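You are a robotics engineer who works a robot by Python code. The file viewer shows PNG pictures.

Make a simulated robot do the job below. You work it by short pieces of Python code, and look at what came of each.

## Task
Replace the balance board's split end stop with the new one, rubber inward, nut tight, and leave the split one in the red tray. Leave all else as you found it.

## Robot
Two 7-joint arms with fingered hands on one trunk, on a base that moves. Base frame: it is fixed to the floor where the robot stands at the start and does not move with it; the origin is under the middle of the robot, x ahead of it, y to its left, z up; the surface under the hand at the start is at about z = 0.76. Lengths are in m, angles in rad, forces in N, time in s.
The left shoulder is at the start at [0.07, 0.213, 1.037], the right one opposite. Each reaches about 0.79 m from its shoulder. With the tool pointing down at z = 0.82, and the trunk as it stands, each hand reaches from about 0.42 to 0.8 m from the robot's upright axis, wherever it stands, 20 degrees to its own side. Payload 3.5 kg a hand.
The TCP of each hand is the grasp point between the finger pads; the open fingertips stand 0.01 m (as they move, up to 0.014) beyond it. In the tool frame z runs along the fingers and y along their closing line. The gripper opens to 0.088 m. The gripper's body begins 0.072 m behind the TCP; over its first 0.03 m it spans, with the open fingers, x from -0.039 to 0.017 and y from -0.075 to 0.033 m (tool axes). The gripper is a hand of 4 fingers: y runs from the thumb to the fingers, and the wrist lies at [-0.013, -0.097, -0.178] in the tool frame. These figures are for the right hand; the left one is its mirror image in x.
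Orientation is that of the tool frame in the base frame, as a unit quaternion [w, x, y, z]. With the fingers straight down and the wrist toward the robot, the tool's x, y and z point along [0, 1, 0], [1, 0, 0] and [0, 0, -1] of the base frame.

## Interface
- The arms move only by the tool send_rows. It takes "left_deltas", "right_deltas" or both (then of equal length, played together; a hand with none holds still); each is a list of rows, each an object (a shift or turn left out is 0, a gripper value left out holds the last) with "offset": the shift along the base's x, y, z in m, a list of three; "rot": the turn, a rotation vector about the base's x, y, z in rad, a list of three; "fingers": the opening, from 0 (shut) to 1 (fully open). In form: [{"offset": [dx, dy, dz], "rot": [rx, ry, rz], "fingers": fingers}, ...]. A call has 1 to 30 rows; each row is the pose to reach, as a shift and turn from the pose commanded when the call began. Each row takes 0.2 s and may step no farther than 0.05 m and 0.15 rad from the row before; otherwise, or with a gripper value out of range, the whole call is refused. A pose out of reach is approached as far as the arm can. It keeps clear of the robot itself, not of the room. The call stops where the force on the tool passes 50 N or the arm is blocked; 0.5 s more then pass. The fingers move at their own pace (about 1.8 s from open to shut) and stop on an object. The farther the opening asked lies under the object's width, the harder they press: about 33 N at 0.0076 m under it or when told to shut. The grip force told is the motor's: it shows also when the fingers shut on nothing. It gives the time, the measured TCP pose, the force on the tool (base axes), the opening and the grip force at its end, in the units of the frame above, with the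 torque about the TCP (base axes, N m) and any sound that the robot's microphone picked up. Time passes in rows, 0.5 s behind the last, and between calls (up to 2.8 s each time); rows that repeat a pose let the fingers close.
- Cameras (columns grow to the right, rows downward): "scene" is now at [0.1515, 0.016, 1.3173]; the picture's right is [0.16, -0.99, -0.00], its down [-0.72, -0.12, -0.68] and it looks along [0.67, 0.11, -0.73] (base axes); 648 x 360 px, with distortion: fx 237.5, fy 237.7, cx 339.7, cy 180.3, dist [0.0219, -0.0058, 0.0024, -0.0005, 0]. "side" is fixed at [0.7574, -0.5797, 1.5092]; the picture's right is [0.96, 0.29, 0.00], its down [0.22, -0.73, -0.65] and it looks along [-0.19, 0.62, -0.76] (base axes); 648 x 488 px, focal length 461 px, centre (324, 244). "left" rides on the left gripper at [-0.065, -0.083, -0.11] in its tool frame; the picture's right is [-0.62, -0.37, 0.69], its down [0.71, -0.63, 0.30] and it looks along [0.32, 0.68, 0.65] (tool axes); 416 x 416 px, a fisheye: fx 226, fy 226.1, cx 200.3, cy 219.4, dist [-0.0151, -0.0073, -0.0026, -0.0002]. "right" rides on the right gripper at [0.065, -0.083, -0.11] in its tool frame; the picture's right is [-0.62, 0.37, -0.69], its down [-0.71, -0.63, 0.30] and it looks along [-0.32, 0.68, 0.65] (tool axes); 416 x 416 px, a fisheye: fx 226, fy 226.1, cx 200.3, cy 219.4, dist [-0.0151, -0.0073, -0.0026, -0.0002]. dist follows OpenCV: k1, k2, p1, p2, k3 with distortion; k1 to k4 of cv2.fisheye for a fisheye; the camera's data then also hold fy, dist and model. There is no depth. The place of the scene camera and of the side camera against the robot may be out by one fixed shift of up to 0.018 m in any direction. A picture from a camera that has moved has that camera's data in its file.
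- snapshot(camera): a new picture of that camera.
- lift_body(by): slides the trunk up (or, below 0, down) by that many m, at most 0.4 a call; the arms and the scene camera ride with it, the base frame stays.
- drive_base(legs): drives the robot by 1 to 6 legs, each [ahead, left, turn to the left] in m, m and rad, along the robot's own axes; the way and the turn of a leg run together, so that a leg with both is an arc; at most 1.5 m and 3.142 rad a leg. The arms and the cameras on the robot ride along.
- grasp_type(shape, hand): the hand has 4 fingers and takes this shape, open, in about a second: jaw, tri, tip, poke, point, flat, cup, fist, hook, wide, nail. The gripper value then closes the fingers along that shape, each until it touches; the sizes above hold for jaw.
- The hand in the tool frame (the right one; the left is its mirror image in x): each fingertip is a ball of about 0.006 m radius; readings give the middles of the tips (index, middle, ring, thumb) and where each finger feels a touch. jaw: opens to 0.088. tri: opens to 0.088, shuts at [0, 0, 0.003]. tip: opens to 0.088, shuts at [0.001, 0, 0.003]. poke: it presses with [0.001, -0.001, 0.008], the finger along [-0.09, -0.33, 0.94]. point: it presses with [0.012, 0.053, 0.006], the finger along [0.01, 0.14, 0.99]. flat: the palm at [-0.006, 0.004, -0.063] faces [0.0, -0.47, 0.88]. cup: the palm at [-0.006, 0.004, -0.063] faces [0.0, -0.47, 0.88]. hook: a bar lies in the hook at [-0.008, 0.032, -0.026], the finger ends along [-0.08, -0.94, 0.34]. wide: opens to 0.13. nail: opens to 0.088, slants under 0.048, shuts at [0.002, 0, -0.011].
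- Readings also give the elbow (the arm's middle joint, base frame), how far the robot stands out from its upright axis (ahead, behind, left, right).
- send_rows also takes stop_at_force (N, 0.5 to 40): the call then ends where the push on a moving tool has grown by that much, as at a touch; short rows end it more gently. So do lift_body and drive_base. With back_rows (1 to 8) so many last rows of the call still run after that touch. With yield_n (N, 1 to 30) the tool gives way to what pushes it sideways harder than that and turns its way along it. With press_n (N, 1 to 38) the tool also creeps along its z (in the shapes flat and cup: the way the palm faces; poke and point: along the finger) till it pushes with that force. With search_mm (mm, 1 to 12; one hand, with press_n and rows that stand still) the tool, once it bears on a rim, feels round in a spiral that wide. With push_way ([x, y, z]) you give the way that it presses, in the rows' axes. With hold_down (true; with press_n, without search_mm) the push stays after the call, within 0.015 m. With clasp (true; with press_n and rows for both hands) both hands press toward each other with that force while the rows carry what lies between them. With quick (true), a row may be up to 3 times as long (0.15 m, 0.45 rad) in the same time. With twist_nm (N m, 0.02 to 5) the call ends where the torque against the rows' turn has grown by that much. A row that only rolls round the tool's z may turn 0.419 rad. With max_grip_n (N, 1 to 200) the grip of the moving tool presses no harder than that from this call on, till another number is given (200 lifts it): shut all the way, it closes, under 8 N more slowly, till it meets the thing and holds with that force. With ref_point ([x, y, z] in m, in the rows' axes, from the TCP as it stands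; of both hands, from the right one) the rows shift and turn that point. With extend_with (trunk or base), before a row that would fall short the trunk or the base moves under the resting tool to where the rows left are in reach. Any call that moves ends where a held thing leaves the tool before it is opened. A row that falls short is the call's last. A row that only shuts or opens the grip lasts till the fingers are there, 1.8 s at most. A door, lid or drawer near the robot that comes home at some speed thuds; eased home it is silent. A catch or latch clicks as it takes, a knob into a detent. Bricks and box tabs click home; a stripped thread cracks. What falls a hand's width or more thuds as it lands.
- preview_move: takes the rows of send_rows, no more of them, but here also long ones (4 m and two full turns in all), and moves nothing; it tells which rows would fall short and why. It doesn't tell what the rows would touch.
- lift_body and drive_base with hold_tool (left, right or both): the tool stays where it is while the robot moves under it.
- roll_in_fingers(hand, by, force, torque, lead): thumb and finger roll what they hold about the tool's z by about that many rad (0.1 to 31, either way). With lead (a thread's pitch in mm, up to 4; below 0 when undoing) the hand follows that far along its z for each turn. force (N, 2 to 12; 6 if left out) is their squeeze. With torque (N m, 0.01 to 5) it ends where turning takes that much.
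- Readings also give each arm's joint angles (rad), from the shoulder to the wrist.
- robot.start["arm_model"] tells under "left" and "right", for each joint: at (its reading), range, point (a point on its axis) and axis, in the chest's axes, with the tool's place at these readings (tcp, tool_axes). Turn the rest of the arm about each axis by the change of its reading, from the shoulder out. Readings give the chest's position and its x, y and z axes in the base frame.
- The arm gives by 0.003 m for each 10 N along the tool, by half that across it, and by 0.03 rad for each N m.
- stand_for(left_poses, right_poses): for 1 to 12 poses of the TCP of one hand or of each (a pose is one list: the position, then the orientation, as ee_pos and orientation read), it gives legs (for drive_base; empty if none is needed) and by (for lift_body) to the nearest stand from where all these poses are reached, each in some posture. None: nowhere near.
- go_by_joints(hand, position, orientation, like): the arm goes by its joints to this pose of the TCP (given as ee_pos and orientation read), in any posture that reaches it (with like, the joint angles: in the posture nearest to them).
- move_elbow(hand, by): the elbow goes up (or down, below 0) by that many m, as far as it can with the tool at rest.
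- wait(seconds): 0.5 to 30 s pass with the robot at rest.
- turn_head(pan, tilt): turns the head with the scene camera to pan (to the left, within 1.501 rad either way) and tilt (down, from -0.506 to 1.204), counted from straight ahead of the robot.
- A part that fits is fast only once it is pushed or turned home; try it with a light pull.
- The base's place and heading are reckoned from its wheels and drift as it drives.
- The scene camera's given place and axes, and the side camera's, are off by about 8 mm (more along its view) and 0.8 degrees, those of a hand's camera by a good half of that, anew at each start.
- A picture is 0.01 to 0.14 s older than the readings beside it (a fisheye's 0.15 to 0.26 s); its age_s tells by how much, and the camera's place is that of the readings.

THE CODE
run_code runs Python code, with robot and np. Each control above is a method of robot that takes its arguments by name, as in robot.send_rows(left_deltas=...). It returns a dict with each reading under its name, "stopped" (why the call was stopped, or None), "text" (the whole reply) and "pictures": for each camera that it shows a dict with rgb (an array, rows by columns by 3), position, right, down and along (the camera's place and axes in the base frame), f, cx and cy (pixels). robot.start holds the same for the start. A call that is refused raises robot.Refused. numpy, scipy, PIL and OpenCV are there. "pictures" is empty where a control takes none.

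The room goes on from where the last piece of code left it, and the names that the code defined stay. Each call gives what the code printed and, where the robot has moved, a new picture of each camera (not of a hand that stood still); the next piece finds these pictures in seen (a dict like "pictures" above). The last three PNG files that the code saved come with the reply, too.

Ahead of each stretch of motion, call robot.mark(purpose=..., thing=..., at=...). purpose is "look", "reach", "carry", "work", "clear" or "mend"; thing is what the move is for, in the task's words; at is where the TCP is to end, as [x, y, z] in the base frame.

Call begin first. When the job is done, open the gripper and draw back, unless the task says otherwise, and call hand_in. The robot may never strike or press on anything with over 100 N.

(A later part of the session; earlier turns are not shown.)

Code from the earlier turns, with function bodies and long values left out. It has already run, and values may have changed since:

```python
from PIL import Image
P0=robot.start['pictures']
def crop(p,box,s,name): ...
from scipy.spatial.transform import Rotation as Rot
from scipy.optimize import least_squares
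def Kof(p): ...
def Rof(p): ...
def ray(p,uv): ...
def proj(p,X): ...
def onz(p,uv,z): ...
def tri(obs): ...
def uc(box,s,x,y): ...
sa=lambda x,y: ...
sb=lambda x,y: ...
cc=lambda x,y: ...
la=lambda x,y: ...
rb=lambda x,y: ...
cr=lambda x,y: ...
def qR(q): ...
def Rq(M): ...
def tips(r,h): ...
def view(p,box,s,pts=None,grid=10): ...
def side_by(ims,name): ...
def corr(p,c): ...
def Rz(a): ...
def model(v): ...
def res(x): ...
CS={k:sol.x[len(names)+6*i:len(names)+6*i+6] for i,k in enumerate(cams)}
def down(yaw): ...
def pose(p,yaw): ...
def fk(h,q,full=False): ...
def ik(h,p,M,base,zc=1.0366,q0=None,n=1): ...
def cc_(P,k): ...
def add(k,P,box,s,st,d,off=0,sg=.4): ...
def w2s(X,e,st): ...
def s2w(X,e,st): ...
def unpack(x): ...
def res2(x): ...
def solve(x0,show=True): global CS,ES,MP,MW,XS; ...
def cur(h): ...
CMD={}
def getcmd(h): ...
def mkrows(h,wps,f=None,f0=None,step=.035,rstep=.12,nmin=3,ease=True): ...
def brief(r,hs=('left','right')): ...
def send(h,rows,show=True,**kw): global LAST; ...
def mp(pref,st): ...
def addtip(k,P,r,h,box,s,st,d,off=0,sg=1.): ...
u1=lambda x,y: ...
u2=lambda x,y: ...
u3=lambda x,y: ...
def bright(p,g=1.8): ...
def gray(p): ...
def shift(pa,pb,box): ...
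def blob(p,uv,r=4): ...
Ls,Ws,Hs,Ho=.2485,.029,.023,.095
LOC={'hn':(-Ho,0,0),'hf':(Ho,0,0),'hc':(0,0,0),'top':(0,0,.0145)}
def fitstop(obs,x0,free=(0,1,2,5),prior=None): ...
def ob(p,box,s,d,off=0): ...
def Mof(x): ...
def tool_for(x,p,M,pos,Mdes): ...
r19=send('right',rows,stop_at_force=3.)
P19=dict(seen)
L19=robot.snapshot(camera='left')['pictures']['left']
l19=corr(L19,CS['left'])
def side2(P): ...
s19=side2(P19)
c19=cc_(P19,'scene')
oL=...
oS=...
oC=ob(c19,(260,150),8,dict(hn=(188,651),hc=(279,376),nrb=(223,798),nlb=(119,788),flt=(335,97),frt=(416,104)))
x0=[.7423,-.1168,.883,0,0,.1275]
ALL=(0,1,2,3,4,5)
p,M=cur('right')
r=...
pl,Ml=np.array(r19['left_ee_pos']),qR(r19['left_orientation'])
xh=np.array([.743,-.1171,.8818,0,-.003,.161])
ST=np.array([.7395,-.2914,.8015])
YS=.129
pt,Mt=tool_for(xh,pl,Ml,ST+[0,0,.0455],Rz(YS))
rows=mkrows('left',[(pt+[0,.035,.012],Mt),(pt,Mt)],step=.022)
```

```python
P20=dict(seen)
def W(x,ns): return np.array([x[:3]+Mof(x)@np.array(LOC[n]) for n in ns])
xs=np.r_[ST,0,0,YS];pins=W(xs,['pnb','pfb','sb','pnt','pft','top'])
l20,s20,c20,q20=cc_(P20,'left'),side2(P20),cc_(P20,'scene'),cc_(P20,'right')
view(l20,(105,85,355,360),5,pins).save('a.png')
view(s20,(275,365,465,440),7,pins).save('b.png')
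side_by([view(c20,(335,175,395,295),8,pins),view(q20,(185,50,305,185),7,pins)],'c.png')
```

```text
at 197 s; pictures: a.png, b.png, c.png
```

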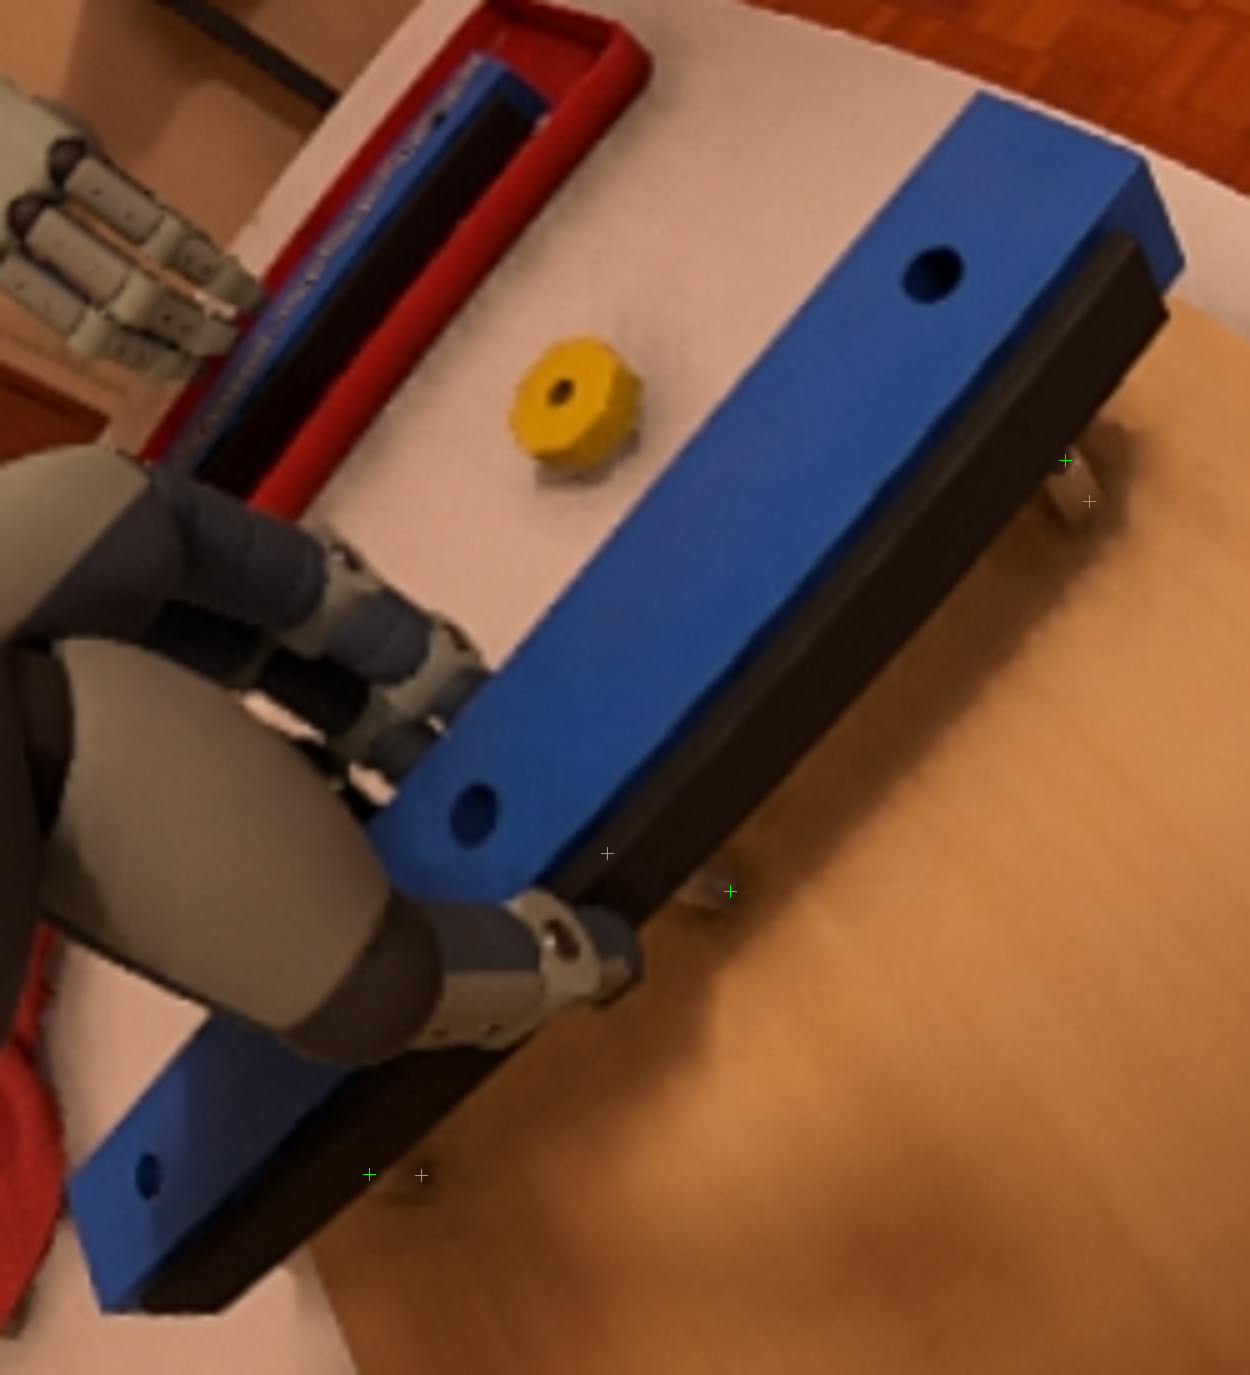

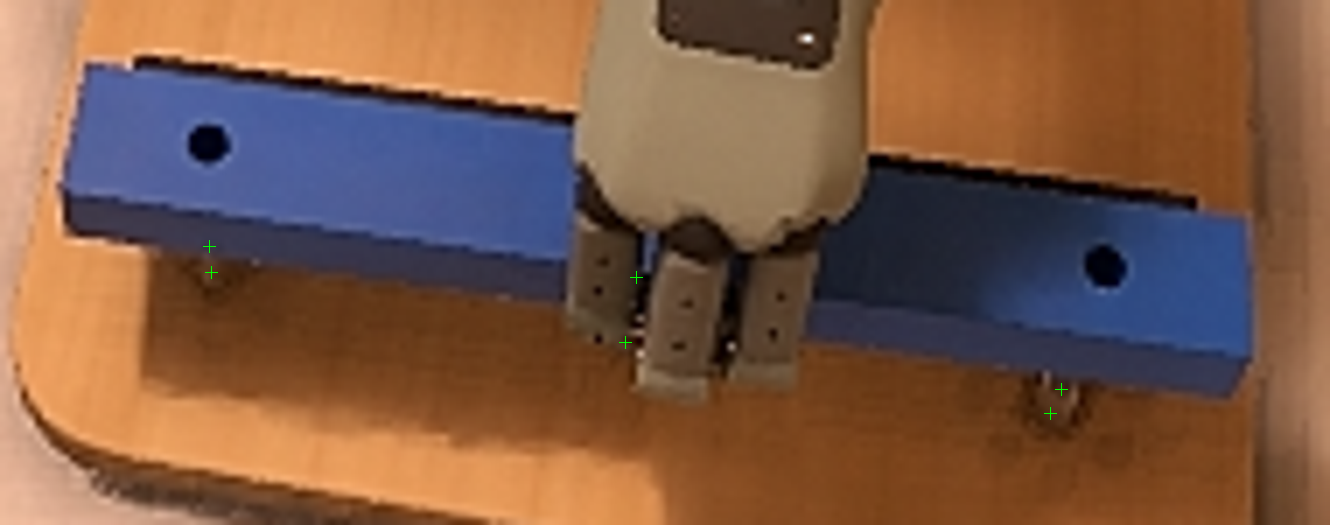

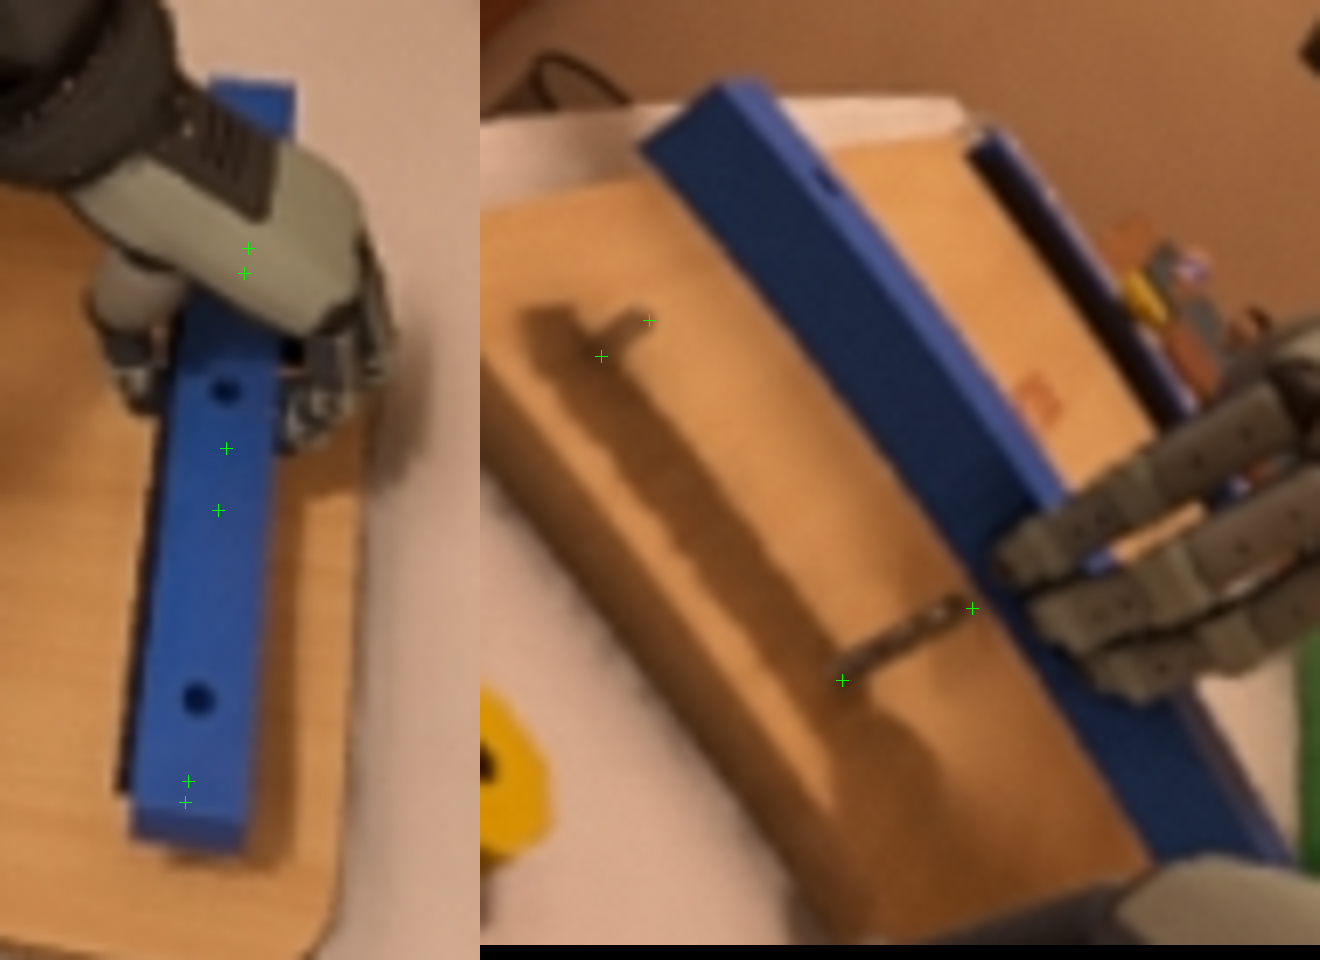

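```python
print(shift(P19['scene'],P20['scene'],(385,120,470,195)),shift(P19['side'],P20['side'],(280,430,465,465)))
LOC['top']=(0,0,.0142);LOC['pnb']=(-.094,0,-.0218);LOC['pfb']=(.095,0,-.0218);LOC['sb']=(0,0,-.0218);LOC['pnb']=(-.0947,0,-.0218);LOC['pnt']=(-.0947,0,-.007)
def joint(camobs,xs0,xh0,show=True):
    """camobs: list of (cam, sigma_pos, [(name,uv)] on pins frame, [(name,uv)] on held stop)"""
    def f(y):
        xs=np.r_[y[:3],0,0,y[3]];xh=y[4:10];r=[]
        for i,(p,sg,oa,ob_) in enumerate(camobs):
            c=y[10+6*i:16+6*i];q=corr(p,c)
            for n,uv in oa: r.append((proj(q,W(xs,[n])[0])-uv)/(.35 if n[0] in'hn' and len(n)==2 else .6))
            for n,uv in ob_: r.append((proj(q,W(xh,[n])[0])-uv)/(.3 if n[0]=='h' else .6))
            r.append(c/([sg]*3+[sg*2]*3))
        return np.concatenate(r)
    y0=np.r_[xs0[:3],xs0[5],xh0,np.zeros(6*len(camobs))]
    o=least_squares(f,y0,loss='soft_l1',x_scale=.01);y=o.x;Cv=np.linalg.inv(o.jac.T@o.jac)
    xs=np.r_[y[:3],0,0,y[3]];xh=y[4:10]
    A=np.zeros((4,len(y)))
    for k,(i,j) in enumerate([(4,0),(5,1),(6,2),(9,3)]):A[k,i]=1;A[k,j]=-1
    print('pins',xs,'held',xh,'\n diff',A@y,'sd',np.sqrt(np.diag(A@Cv@A.T)),'tilt sd',np.sqrt(np.diag(Cv))[7:9],'cost',o.cost)
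    return xs,xh
def o2(box,s,d,off=0): return [(n,np.array(uc(box,s,x-off,y))) for n,(x,y) in d.items()]
sidePins=o2((285,260),6,dict(top=(486,866),sb=(479,920),pnb=(126,862),pfb=(842,983)))+o2((270,360),6,dict(hn=(213,224),hf=(945,349),nlt=(116,156),flt=(1067,312),frt=(1066,427),nrb=(98,293)))
scenePins=o2((260,150),8,dict(top=(830,652),sb=(822,708),pnb=(788,1003),pnt=(791,980),pfb=(847,471)))
co=[(s20,.002,sidePins,o2((275,365),7,dict(hn=(208,143),hf=(1105,266),nlt=(86,63),nrt=(61,186),nrb=(66,236),flt=(1247,217),frt=(1254,357),frb=(1231,398)))),
(c20,.002,scenePins,o2((335,175),8,dict(hn=(198,699),hc=(226,391),flt=(211,75),frt=(296,85),nlb=(130,838),nrb=(242,857)))),
(l20,.002,o2((105,85),5,dict(pnb=(1081,505),sb=(714,890))),o2((105,85),5,dict(hn=(933,274),hc=(474,815),hf=(148,1176),nrt=(979,90),nlt=(1144,156),nlb=(1186,263),frt=(66,1186),flt=(103,1312)))),
(q20,.002,o2((185,50),7,dict(top=(958,603),sb=(843,672),pnt=(645,316)),480),o2((185,50),7,dict(hn=(826,182),nrt=(722,82),nrb=(638,150),nlt=(757,78)),480))]
xs20,xh20=joint(co,xs,np.r_[ST+[0,0,.0455],0,0,YS])
joint(co[:2],xs,np.r_[ST+[0,0,.0455],0,0,YS]);joint([co[0],co[2]],xs,np.r_[ST+[0,0,.0455],0,0,YS]);
```

```text
(array([-0.1465, -0.0449], dtype=float32), 0.9967586457408572) (array([0.1985, 1.2354], dtype=float32), 0.6585991515087343)
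pins [ 0.7393 -0.2916  0.7999  0.      0.      0.1255] held [ 0.7387 -0.2891  0.8463 -0.0138 -0.0068  0.1517] 
 diff [-0.0006  0.0025  0.0463  0.0262] sd [0.0003 0.0004 0.0008 0.0037] tilt sd [0.0154 0.0045] cost 13.026520344181664
pins [ 0.7392 -0.2904  0.7998  0.      0.      0.1263] held [ 0.7389 -0.2874  0.8452 -0.0262 -0.0098  0.1509] 
 diff [-0.0003  0.003   0.0454  0.0247] sd [0.0004 0.0006 0.0013 0.0052] tilt sd [0.0283 0.0101] cost 5.159469802052545
pins [ 0.7405 -0.2917  0.7994  0.      0.      0.1246] held [ 0.7399 -0.2893  0.8454 -0.016  -0.0064  0.1521] 
 diff [-0.0007  0.0024  0.046   0.0275] sd [0.0004 0.0004 0.001  0.004 ] tilt sd [0.0176 0.0053] cost 8.455262378324747
at 197 s; pictures: none, as the robot has not moved
```

```python
def relmove(xh,xs,dz,k=1.):
    D=Rz(xs[5])@Mof(xh).T;rv=Rot.from_matrix(D).as_rotvec()
    return np.r_[xs[:2]-xh[:2],xs[2]+dz-xh[2]],rv
CMD.clear()
off,rv=relmove(xh20,xs20,.0405);rv[:2]*=.7;print(off,rv)
pl,Ml=cur('left')
robot.mark(purpose='carry',thing='new end stop',at=[.7408,-.2932,.794])
rows=[{'offset':list(off*k),'rot':list(rv*k)} for k in (.4,.8,1.)]
r21=send('left',rows,ref_point=[0,0,.006]);CMD.clear()
```

```text
[ 0.0006 -0.0025 -0.0058] [ 0.0089  0.006  -0.0262]
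t 198.3 stopped: None
   left_ee_pos: [0.74, -0.2928, 0.8351]
   left_orientation: [-0.006, 0.999, 0.036, -0.006]
   left_contact_force: [0.6, 0.0, -1.0]
   left_wrist_torque: [0.01, 0.01, 0.03]
   left_gripper_width: 0.0216
   left_grip_force: 24.9
   left_shape: jaw
   left_fingertips: [[-0.0046, 0.0187, 0.0038], [0.0087, 0.0177, 0.0031], [0.0226, 0.0172, -0.0004], [0.0005, -0.0232, 0.0033]]
   left_touch: [[-0.0047, 0.0155, 0.0037], [0.0083, 0.0143, 0.0034], [0.0215, 0.0141, -0.001], [0.0007, -0.0195, 0.0029]]
   left_joint angles: [2.264, -0.047, 0.173, 1.602, -0.621, -0.517, -1.124]
   left_elbow: [0.5503, -0.1303, 1.2138]
   left joints allow a turn about the tool's z of: [2.443, -1.222]
at 198 s; pictures: scene, left, side
```

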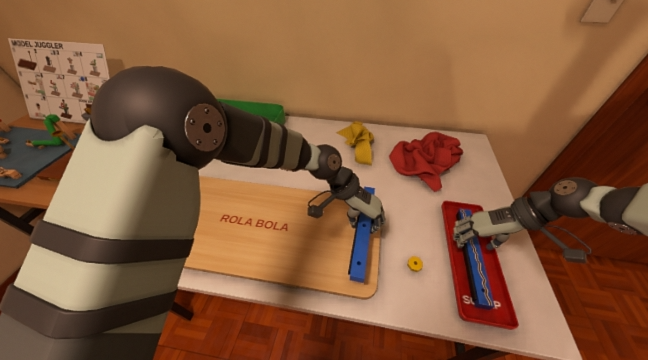

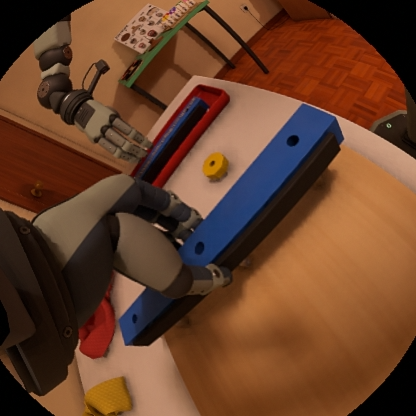

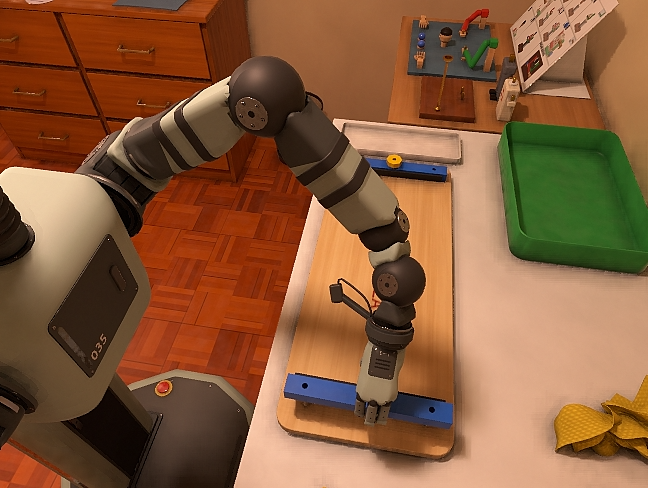

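```python
P21=dict(seen);P21['right']=robot.snapshot(camera='right')['pictures']['right']
l21,s21,c21,q21=cc_(P21,'left'),side2(P21),cc_(P21,'scene'),cc_(P21,'right')
view(l21,(105,85,355,360),5).save('a.png')
view(s21,(275,365,465,440),7).save('b.png')
side_by([view(c21,(335,175,395,295),8),view(q21,(185,50,305,185),7)],'c.png')
for k,pa,pb,uvs in [('side',P20,P21,[uc((275,365),7,208,143),uc((275,365),7,1105,266)]),('scene',P20,P21,[uc((335,175),8,198,699),uc((335,175),8,226,391)])]:
    for uv in uvs: print(k,np.array(uv),blob(pa[k],uv,4),blob(pb[k],np.array(uv)+[0,2 if k=='side' else 1],5))
```

```text
side [304.2857 385.    ] [304.2485 385.0121] [304.4487 385.2391]
side [432.4286 402.5714] [432.2865 402.5591] [431.6057 408.1033]
scene [359.3125 261.9375] [359.2002 261.946 ] [358.3419 262.7476]
scene [362.8125 223.4375] [361.9753 221.6632] [361.1892 220.8492]
at 198 s; pictures: a.png, b.png, c.png
```

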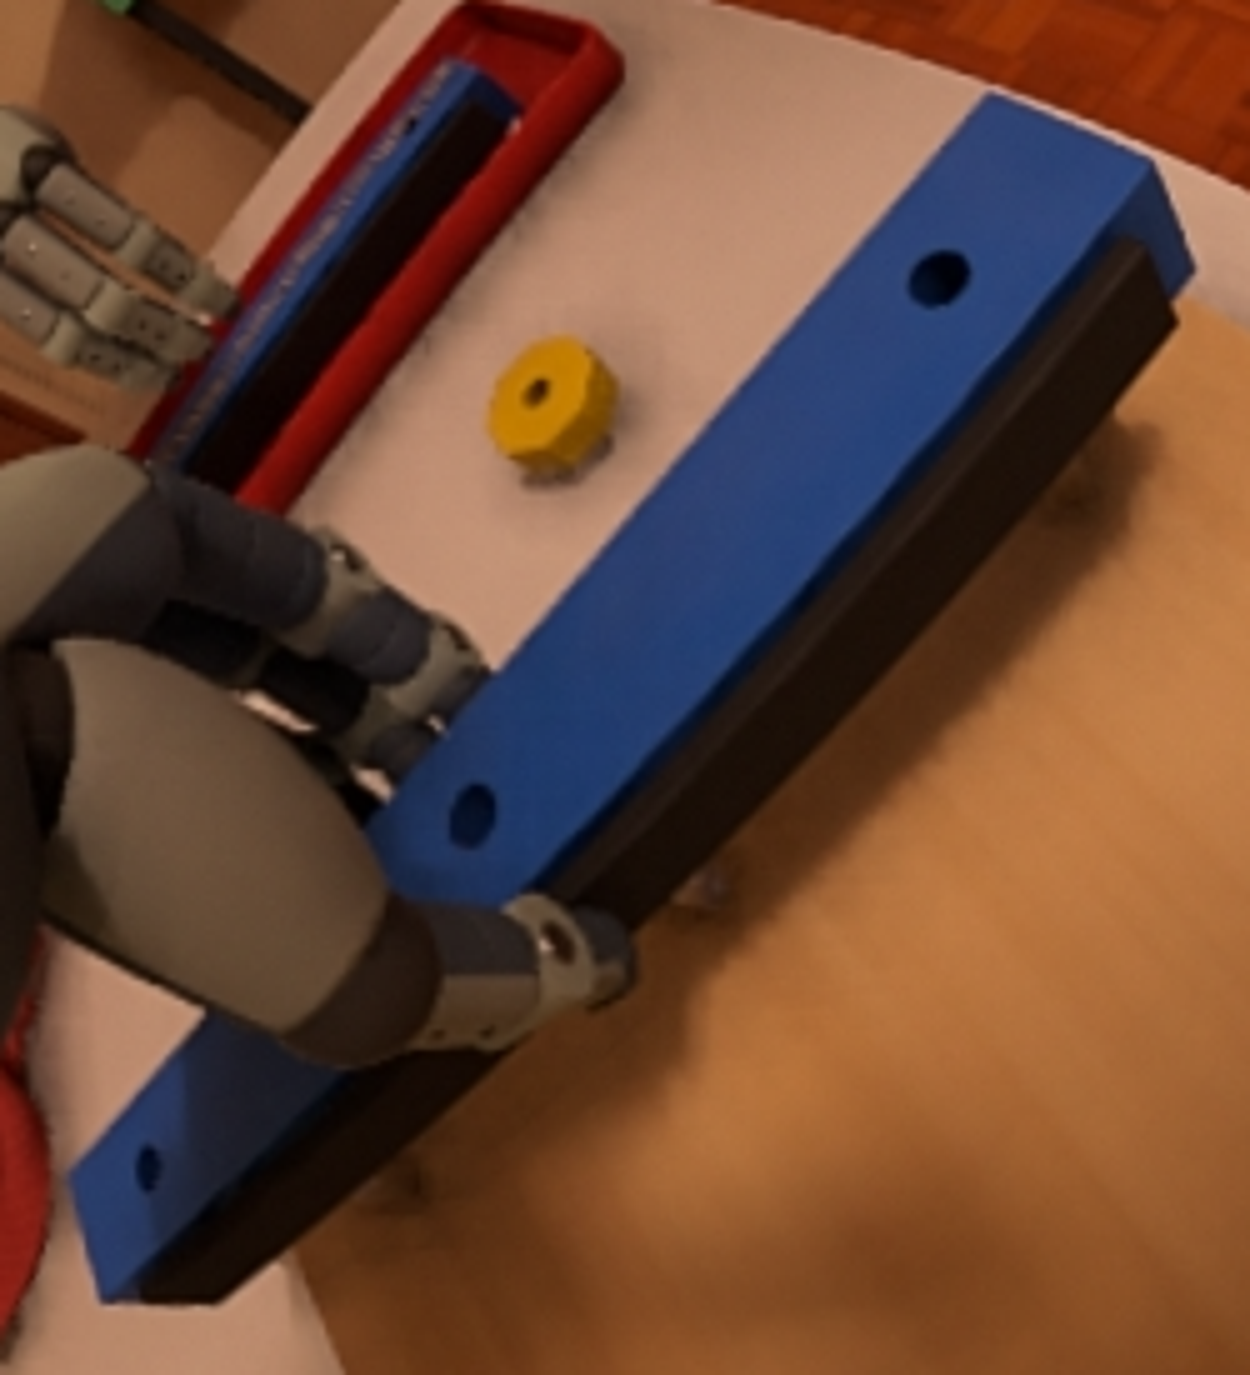

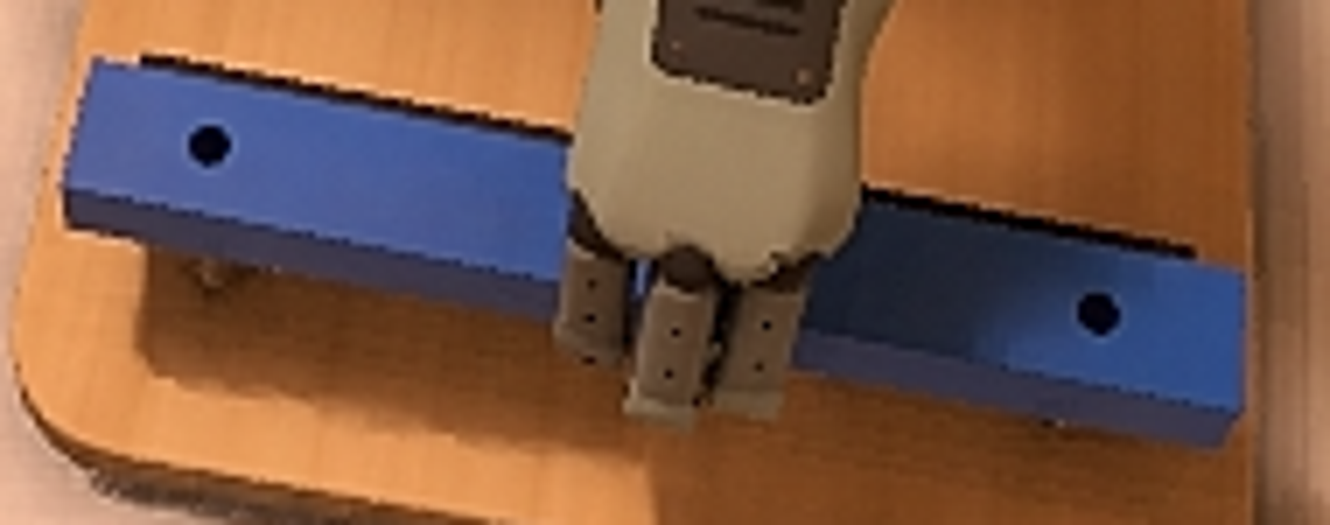

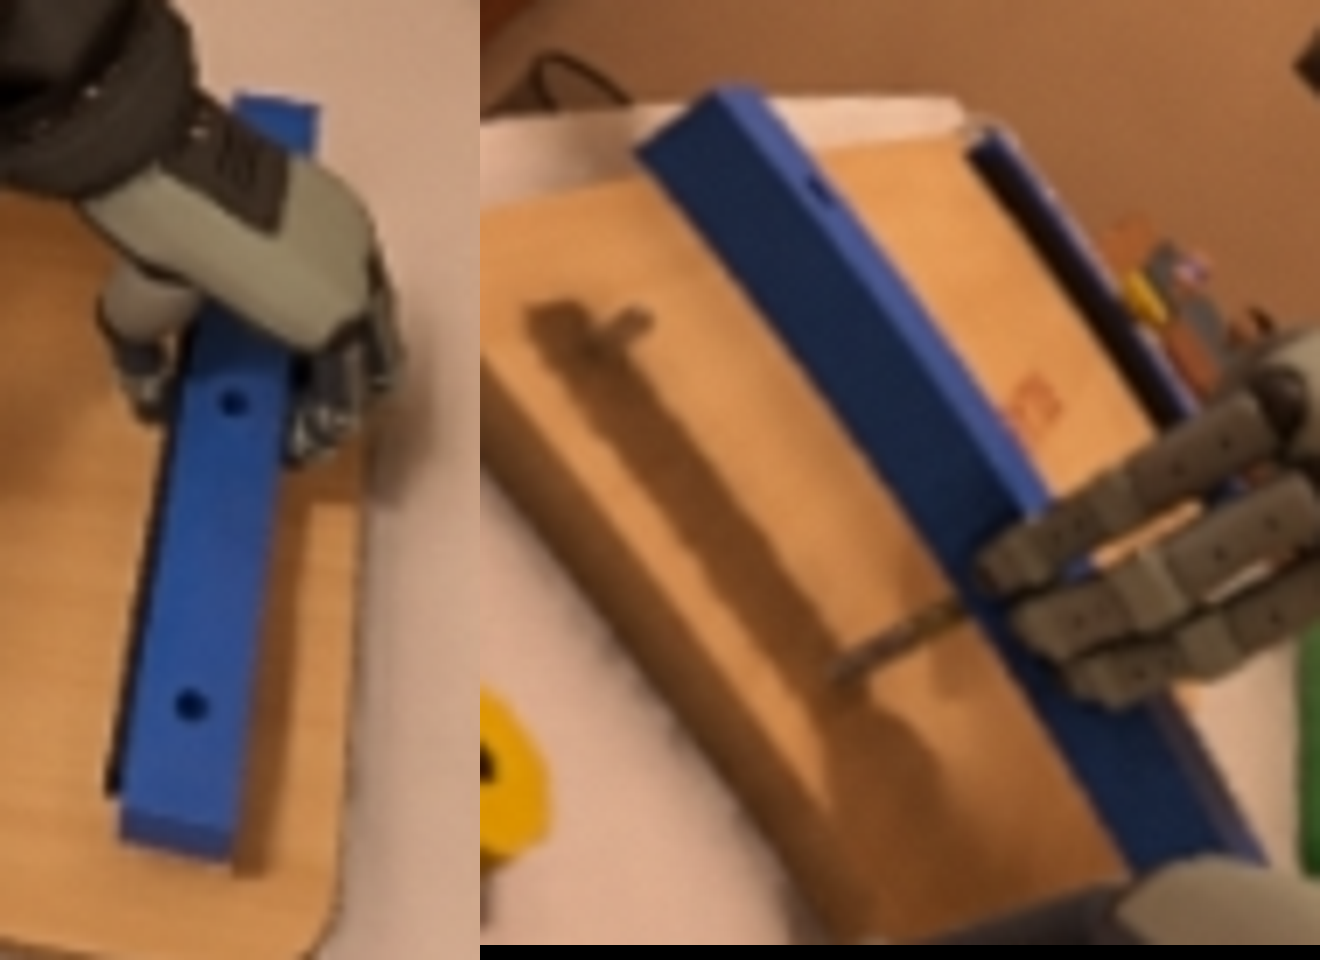

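```python
co=[(s21,.002,sidePins,o2((275,365),7,dict(hn=(209,145),hf=(1099,314),nlt=(93,58),nrt=(61,182),nrb=(67,227),flt=(1244,273),frt=(1246,409),frb=(1222,449)))),
(c20,.002,scenePins,o2((335,175),8,dict(hn=(191,705),hc=(233,402),flt=(235,93),frt=(321,106),nlb=(120,838),nrb=(232,862)))),
(l21,.002,o2((105,85),5,dict(sb=(707,884))),o2((105,85),5,dict(hn=(940,279),hc=(472,816),hf=(148,1168),nrt=(991,92),nlt=(1153,160),nlb=(1197,270),frt=(68,1173),flt=(103,1302)))),
(q21,.002,o2((185,50),7,dict(sb=(843,672),pnt=(645,316),top=(958,603)),480),o2((185,50),7,dict(hn=(821,192),nrt=(720,88),nrb=(634,154),nlt=(754,85)),480))]
xs21,xh21=joint(co,xs,np.r_[ST+[0,0,.04],0,0,YS])
joint(co[:2],xs,np.r_[ST+[0,0,.04],0,0,YS]);
```

```text
pins [ 0.7387 -0.2926  0.8004  0.      0.      0.1258] held [ 0.7389 -0.2924  0.8409 -0.0004  0.0056  0.1038] 
 diff [ 0.0002  0.0002  0.0405 -0.0221] sd [0.0004 0.0004 0.0008 0.0041] tilt sd [0.0167 0.0046] cost 15.145963612287506
pins [ 0.7396 -0.2905  0.7997  0.      0.      0.1262] held [ 0.7397 -0.2905  0.8396 -0.0199  0.0051  0.1049] 
 diff [ 0.0001  0.      0.04   -0.0213] sd [0.0004 0.0006 0.0014 0.0052] tilt sd [0.0288 0.0102] cost 5.097116044028997
at 198 s; pictures: none, as the robot has not moved
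```

```python
robot.mark(purpose='work',thing='new end stop',at=[.740,-.2928,.794])
rows=[{'offset':[0,0,-z],'rot':list(np.array([0,-.004,.012])*min(1,z/.006))} for z in (.003,.006,.009,.013,.017,.021)]
r22=send('left',rows,stop_at_force=3.5);CMD.clear()
```

```text
t 199.9 stopped: None
   left_ee_pos: [0.7392, -0.2923, 0.813]
   left_orientation: [-0.003, 0.999, 0.042, -0.001]
   left_contact_force: [0.0, -0.4, -1.1]
   left_wrist_torque: [0.0, 0.01, 0.02]
   left_gripper_width: 0.0216
   left_grip_force: 24.4
   left_shape: jaw
   left_fingertips: [[-0.0046, 0.0187, 0.0038], [0.0087, 0.0177, 0.0031], [0.0226, 0.0172, -0.0004], [0.0005, -0.0232, 0.0033]]
   left_touch: [[-0.0048, 0.0152, 0.0039], [0.0085, 0.0158, 0.003], [0.0226, 0.0137, -0.0005], [0.0003, -0.0201, 0.0035]]
   left_joint angles: [2.218, -0.054, 0.161, 1.607, -0.616, -0.463, -1.155]
   left_elbow: [0.5579, -0.13, 1.2033]
   left joints allow a turn about the tool's z of: [2.443, -1.222]
at 200 s; pictures: scene, left, side
```

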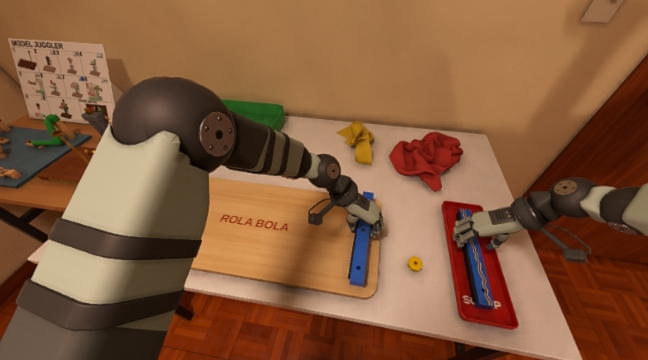

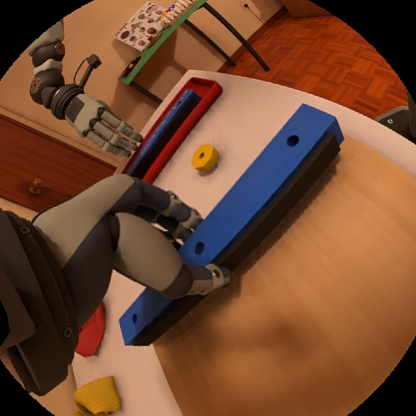

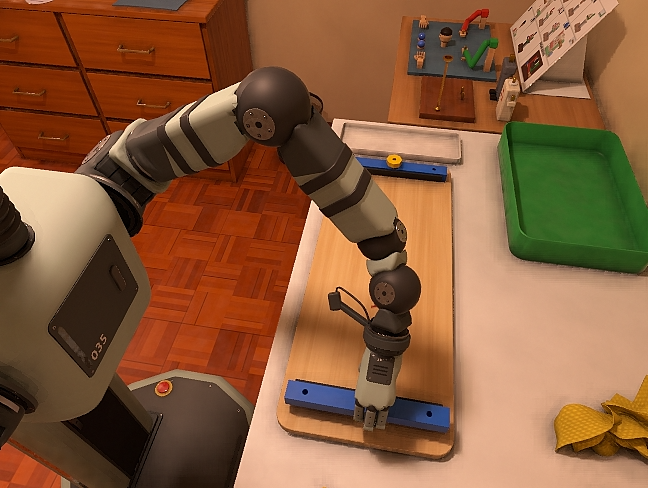

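```python
P22=dict(seen);P22['right']=robot.snapshot(camera='right')['pictures']['right']
s22,c22,q22=side2(P22),cc_(P22,'scene'),cc_(P22,'right')
a=blob(s22,(305,391),4);b=blob(s22,(430,413),4);cN=blob(c22,(358.5,267.5),3);print(a,b,cN)
view(s22,(275,365,465,440),7,W(np.r_[xs21[:2],xs21[2]+.019,0,0,xs21[5]],['hn','hf'])).save('b.png')
side_by([view(c22,(335,175,395,295),8),view(q22,(185,50,305,185),7)],'c.png')
for z in (.817,.819,.821):
    A,B=onz(s22,a,z),onz(s22,b,z);print(z,(A+B)/2,np.arctan2(*(B-A)[[1,0]]),np.linalg.norm(B-A))
A,B=onz(s22,sa(213,224),.8),onz(s22,sa(945,349),.8);print((A+B)/2,np.arctan2(*(B-A)[[1,0]]),np.linalg.norm(B-A))
A,B=onz(s22,uc((285,260),6,126,862),.778),onz(s22,uc((285,260),6,842,983),.778);print((A+B)/2,np.arctan2(*(B-A)[[1,0]]),np.linalg.norm(B-A))
```

```text
[304.6563 391.3817] [428.8378 413.4591] [357.9089 267.3249]
0.817 [ 0.7392 -0.2887  0.817 ] 0.11616572861820719 0.18962373625436502
0.819 [ 0.7393 -0.2895  0.819 ] 0.116165728618207 0.1890719866742404
0.821 [ 0.7394 -0.2903  0.821 ] 0.11616572861820747 0.18852023709411575
[ 0.7397 -0.2896  0.8   ] 0.12449949934865744 0.18939719795551685
[ 0.7401 -0.2905  0.778 ] 0.12777181547170313 0.1893821528568525
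at 200 s; pictures: b.png, c.png
```

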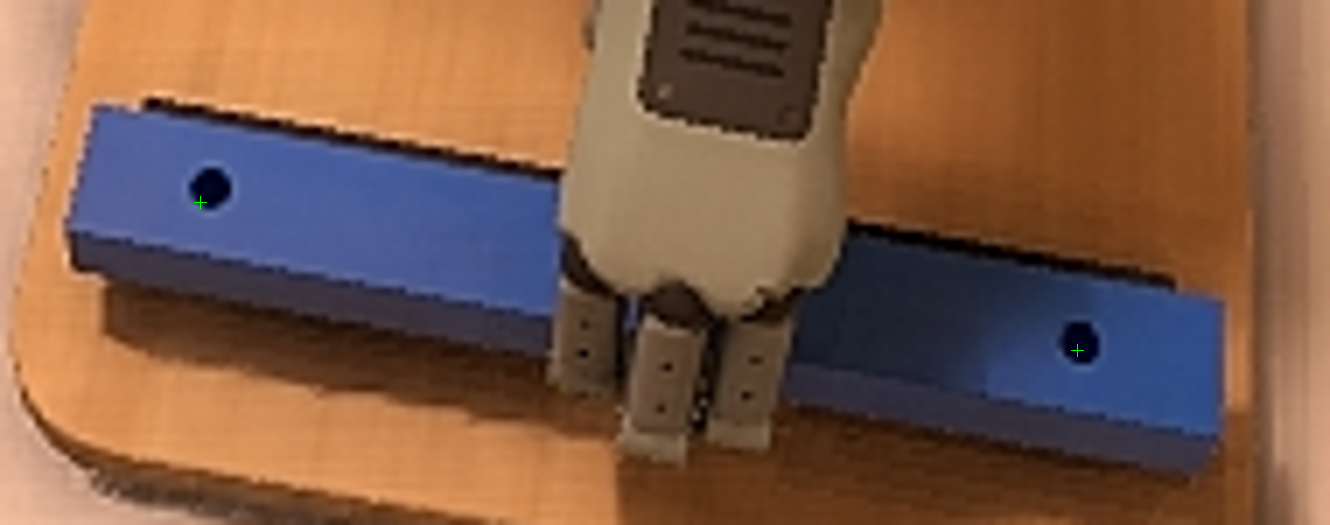

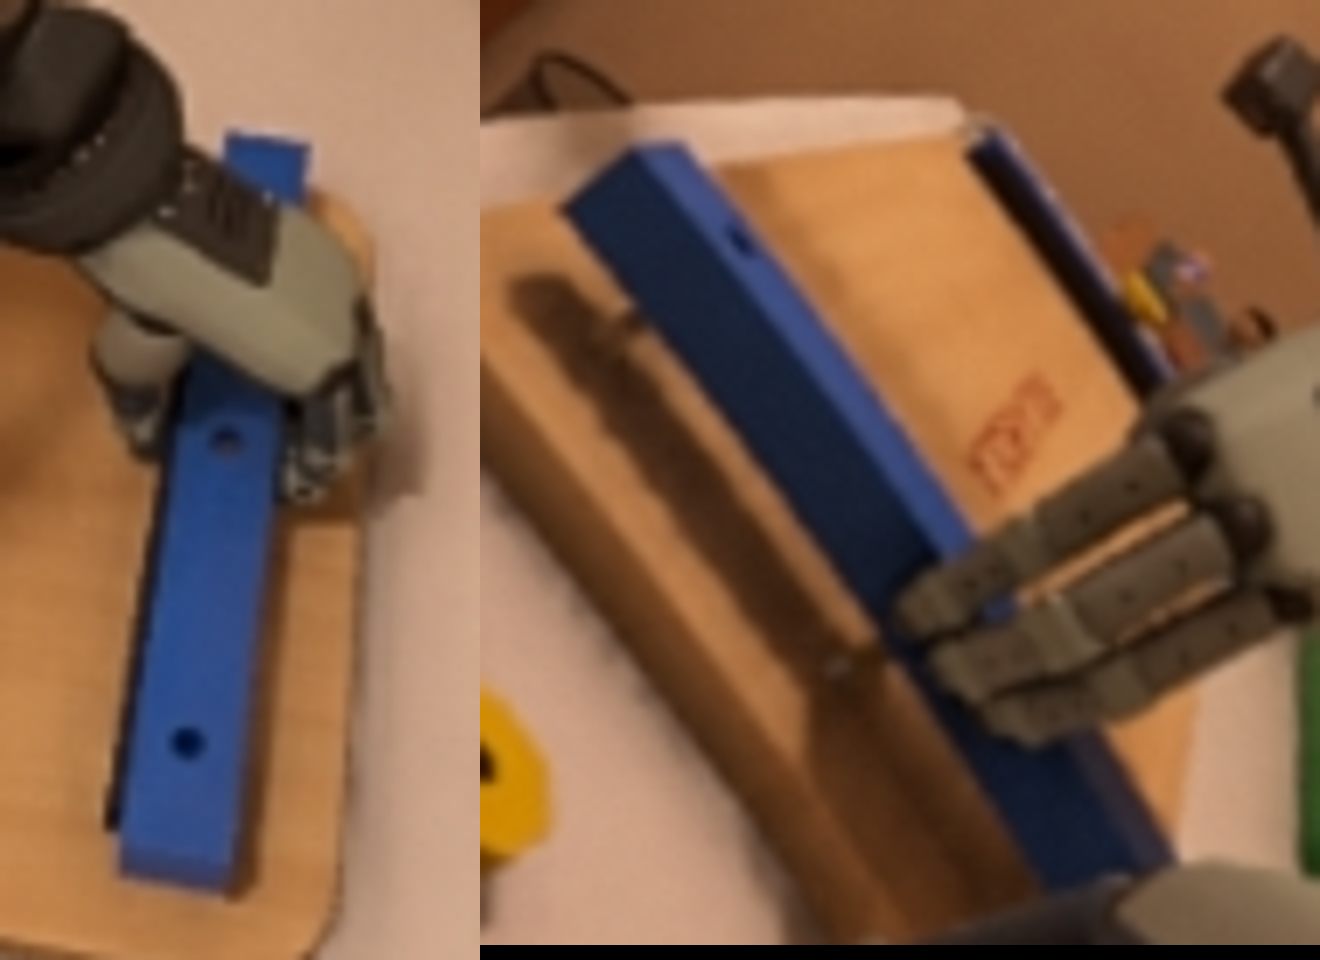

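```python
robot.mark(purpose='work',thing='new end stop',at=[.7395,-.2925,.794])
rows=[{'offset':[0,0,-z],'rot':[0,0,.009]} for z in (.0015,.004,.007,.010,.013,.016,.018,.020,.022,.024)]
r23=send('left',rows,stop_at_force=6.);CMD.clear()
```

```text
t 202.5 stopped: stopped in row 10 (left hand): the force on the tool changed by as much as was asked; the commanded pose now lies on the row's line, as far along as the tool got
   left_ee_pos: [0.7414, -0.2918, 0.7946]
   left_orientation: [-0.003, 0.999, 0.045, -0.003]
   left_contact_force: [-0.5, 0.1, -0.3]
   left_wrist_torque: [0.0, 0.01, -0.04]
   left_gripper_width: 0.0217
   left_grip_force: 25.7
   left_shape: jaw
   left_fingertips: [[-0.0046, 0.0187, 0.0038], [0.0087, 0.0177, 0.0031], [0.0232, 0.0179, -0.0004], [0.0005, -0.0232, 0.0033]]
   left_touch: [[-0.005, 0.0145, 0.0037], [0.0084, 0.0143, 0.0029], [0.0223, 0.0143, -0.0002], [-0.0003, -0.02, 0.0029]]
   left_joint angles: [2.171, -0.061, 0.154, 1.588, -0.609, -0.435, -1.169]
   left_elbow: [0.563, -0.1347, 1.1902]
   left joints allow a turn about the tool's z of: [2.443, -1.222]
   stopped in row 10 (left hand): the force on the tool changed by as much as was asked; the commanded pose now lies on the row's line, as far along as the tool got
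at 202 s; pictures: scene, left, side
```

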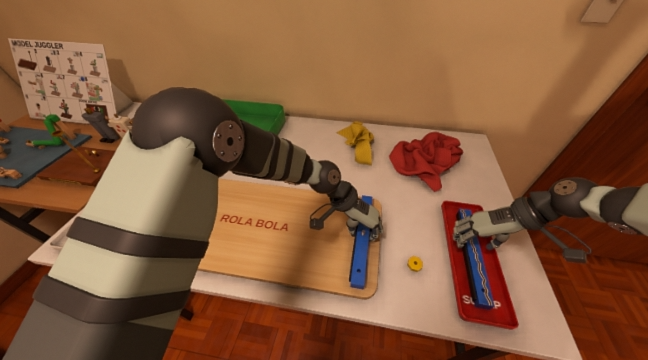

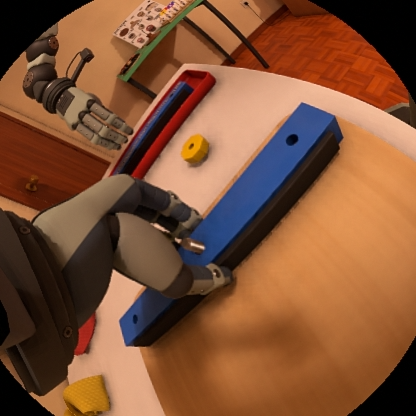

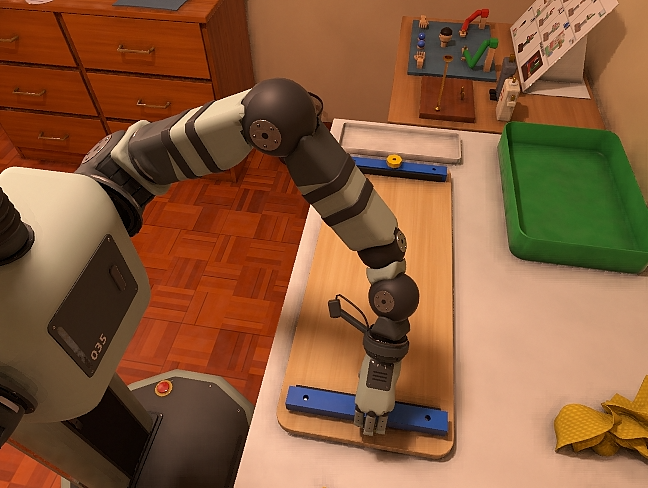

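```python
P23=dict(seen);P23['right']=robot.snapshot(camera='right')['pictures']['right']
o=Image.new('RGB',(1330,1050));o.paste(view(P0['side'],(275,370,465,445),7),(0,0));o.paste(view(P23['side'],(275,370,465,445),7),(0,525));o.save('a.png')
side_by([view(bright(P23['right'],1.4),(170,50,305,185),7)],'b.png')
```

```text
at 202 s; pictures: a.png, b.png
```

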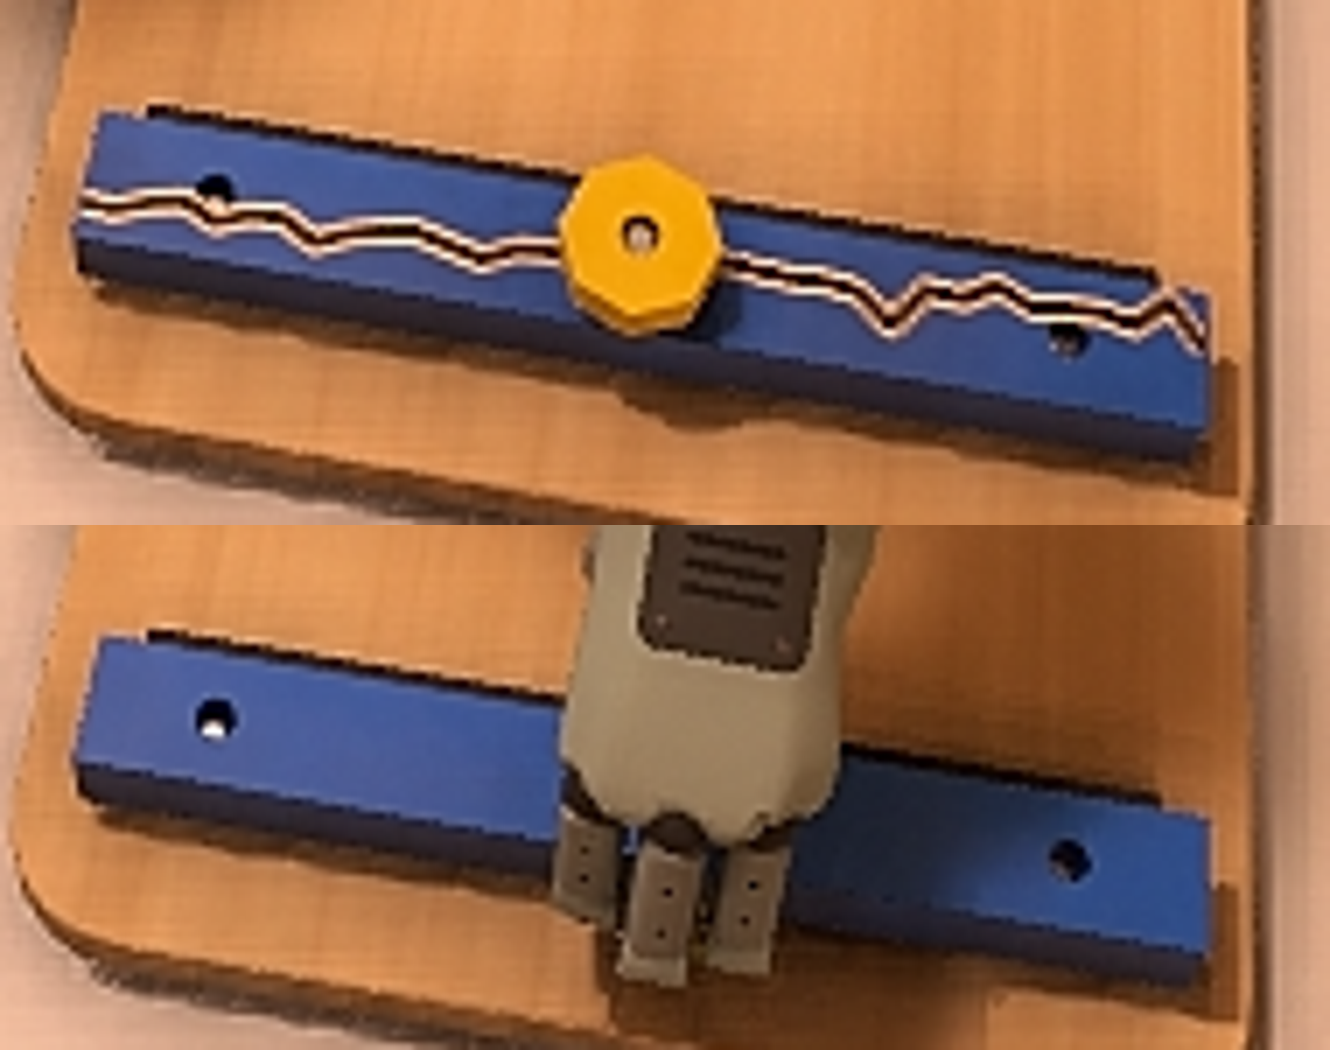

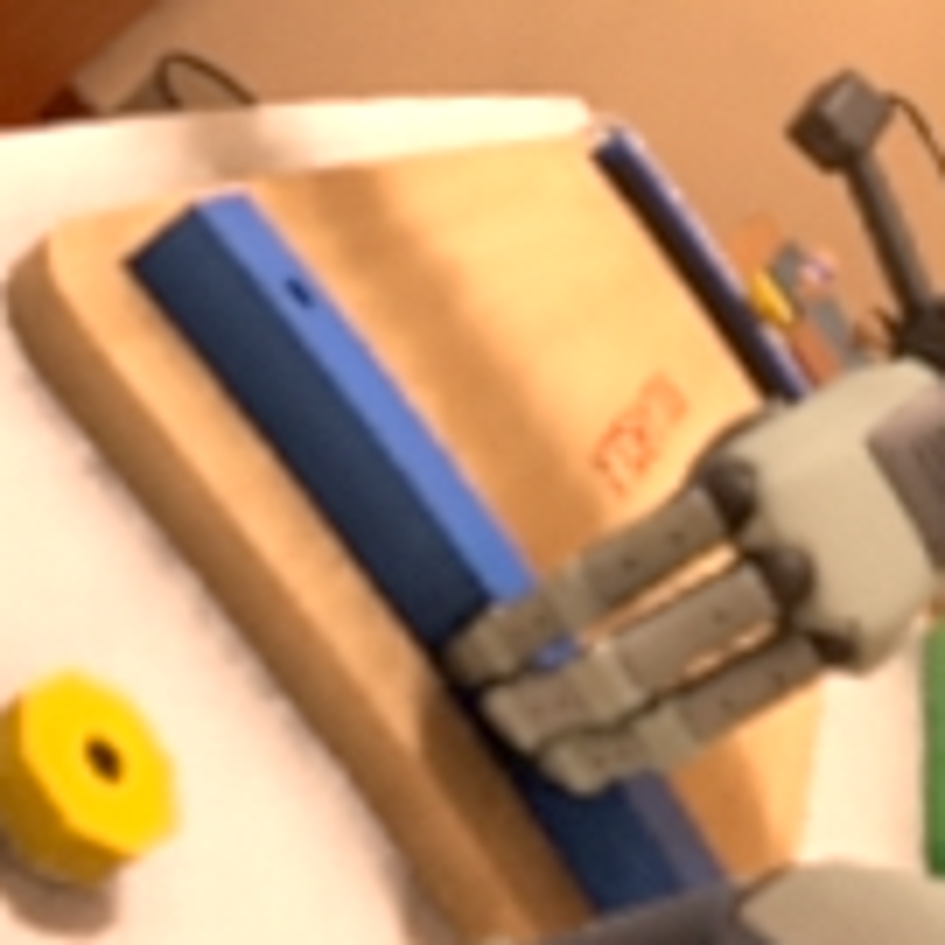

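```python
CMD.clear();pl,Ml=cur('left')
tgt=np.array([.715,-.10,.865])
robot.mark(purpose='clear',thing='new end stop',at=list(tgt))
rows=[{'fingers':.6}]+mkrows('left',[(pl+[0,.002,.04],Ml),(pl+[-.006,.06,.066],Ml),(tgt,Ml)],f=.6,step=.03)
r24=send('left',rows);CMD.clear()
q22=cc_(P23,'right')
uvn=blob(P23['right'],uc((170,50),7,103,761),4)
print(tri([(q22,uvn),(cc_(P23,'scene'),blob(P23['scene'],(416,263),2)),(cc_(P23,'left'),blob(P23['left'],(192,148),3))]))
view(q22,(158,138,205,188),18).save('a.png')
```

```text
t 206.6 stopped: None
   left_ee_pos: [0.7128, -0.0991, 0.8647]
   left_orientation: [-0.002, 0.999, 0.046, -0.002]
   left_contact_force: [0.6, -0.4, 0.0]
   left_wrist_torque: [0.03, 0.0, 0.01]
   left_gripper_width: 0.0541
   left_grip_force: 0.1
   left_shape: jaw
   left_fingertips: [[-0.0052, 0.0322, 0.0037], [0.0092, 0.032, 0.0026], [0.0234, 0.0329, 0.0001], [0.0002, -0.0339, 0.0028]]
   left_joint angles: [2.377, 0.283, -0.171, 1.637, -0.77, -0.784, -1.382]
   left_elbow: [0.5066, -0.0282, 1.2287]
   left joints allow a turn about the tool's z of: [2.094, -2.094]
(array([ 0.7146, -0.4287,  0.778 ]), [array([1.4, 1.1]), array([ 0.2, -0.1]), array([ 1.7, -1.2])])
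at 207 s; pictures: scene, left, side, a.png
```

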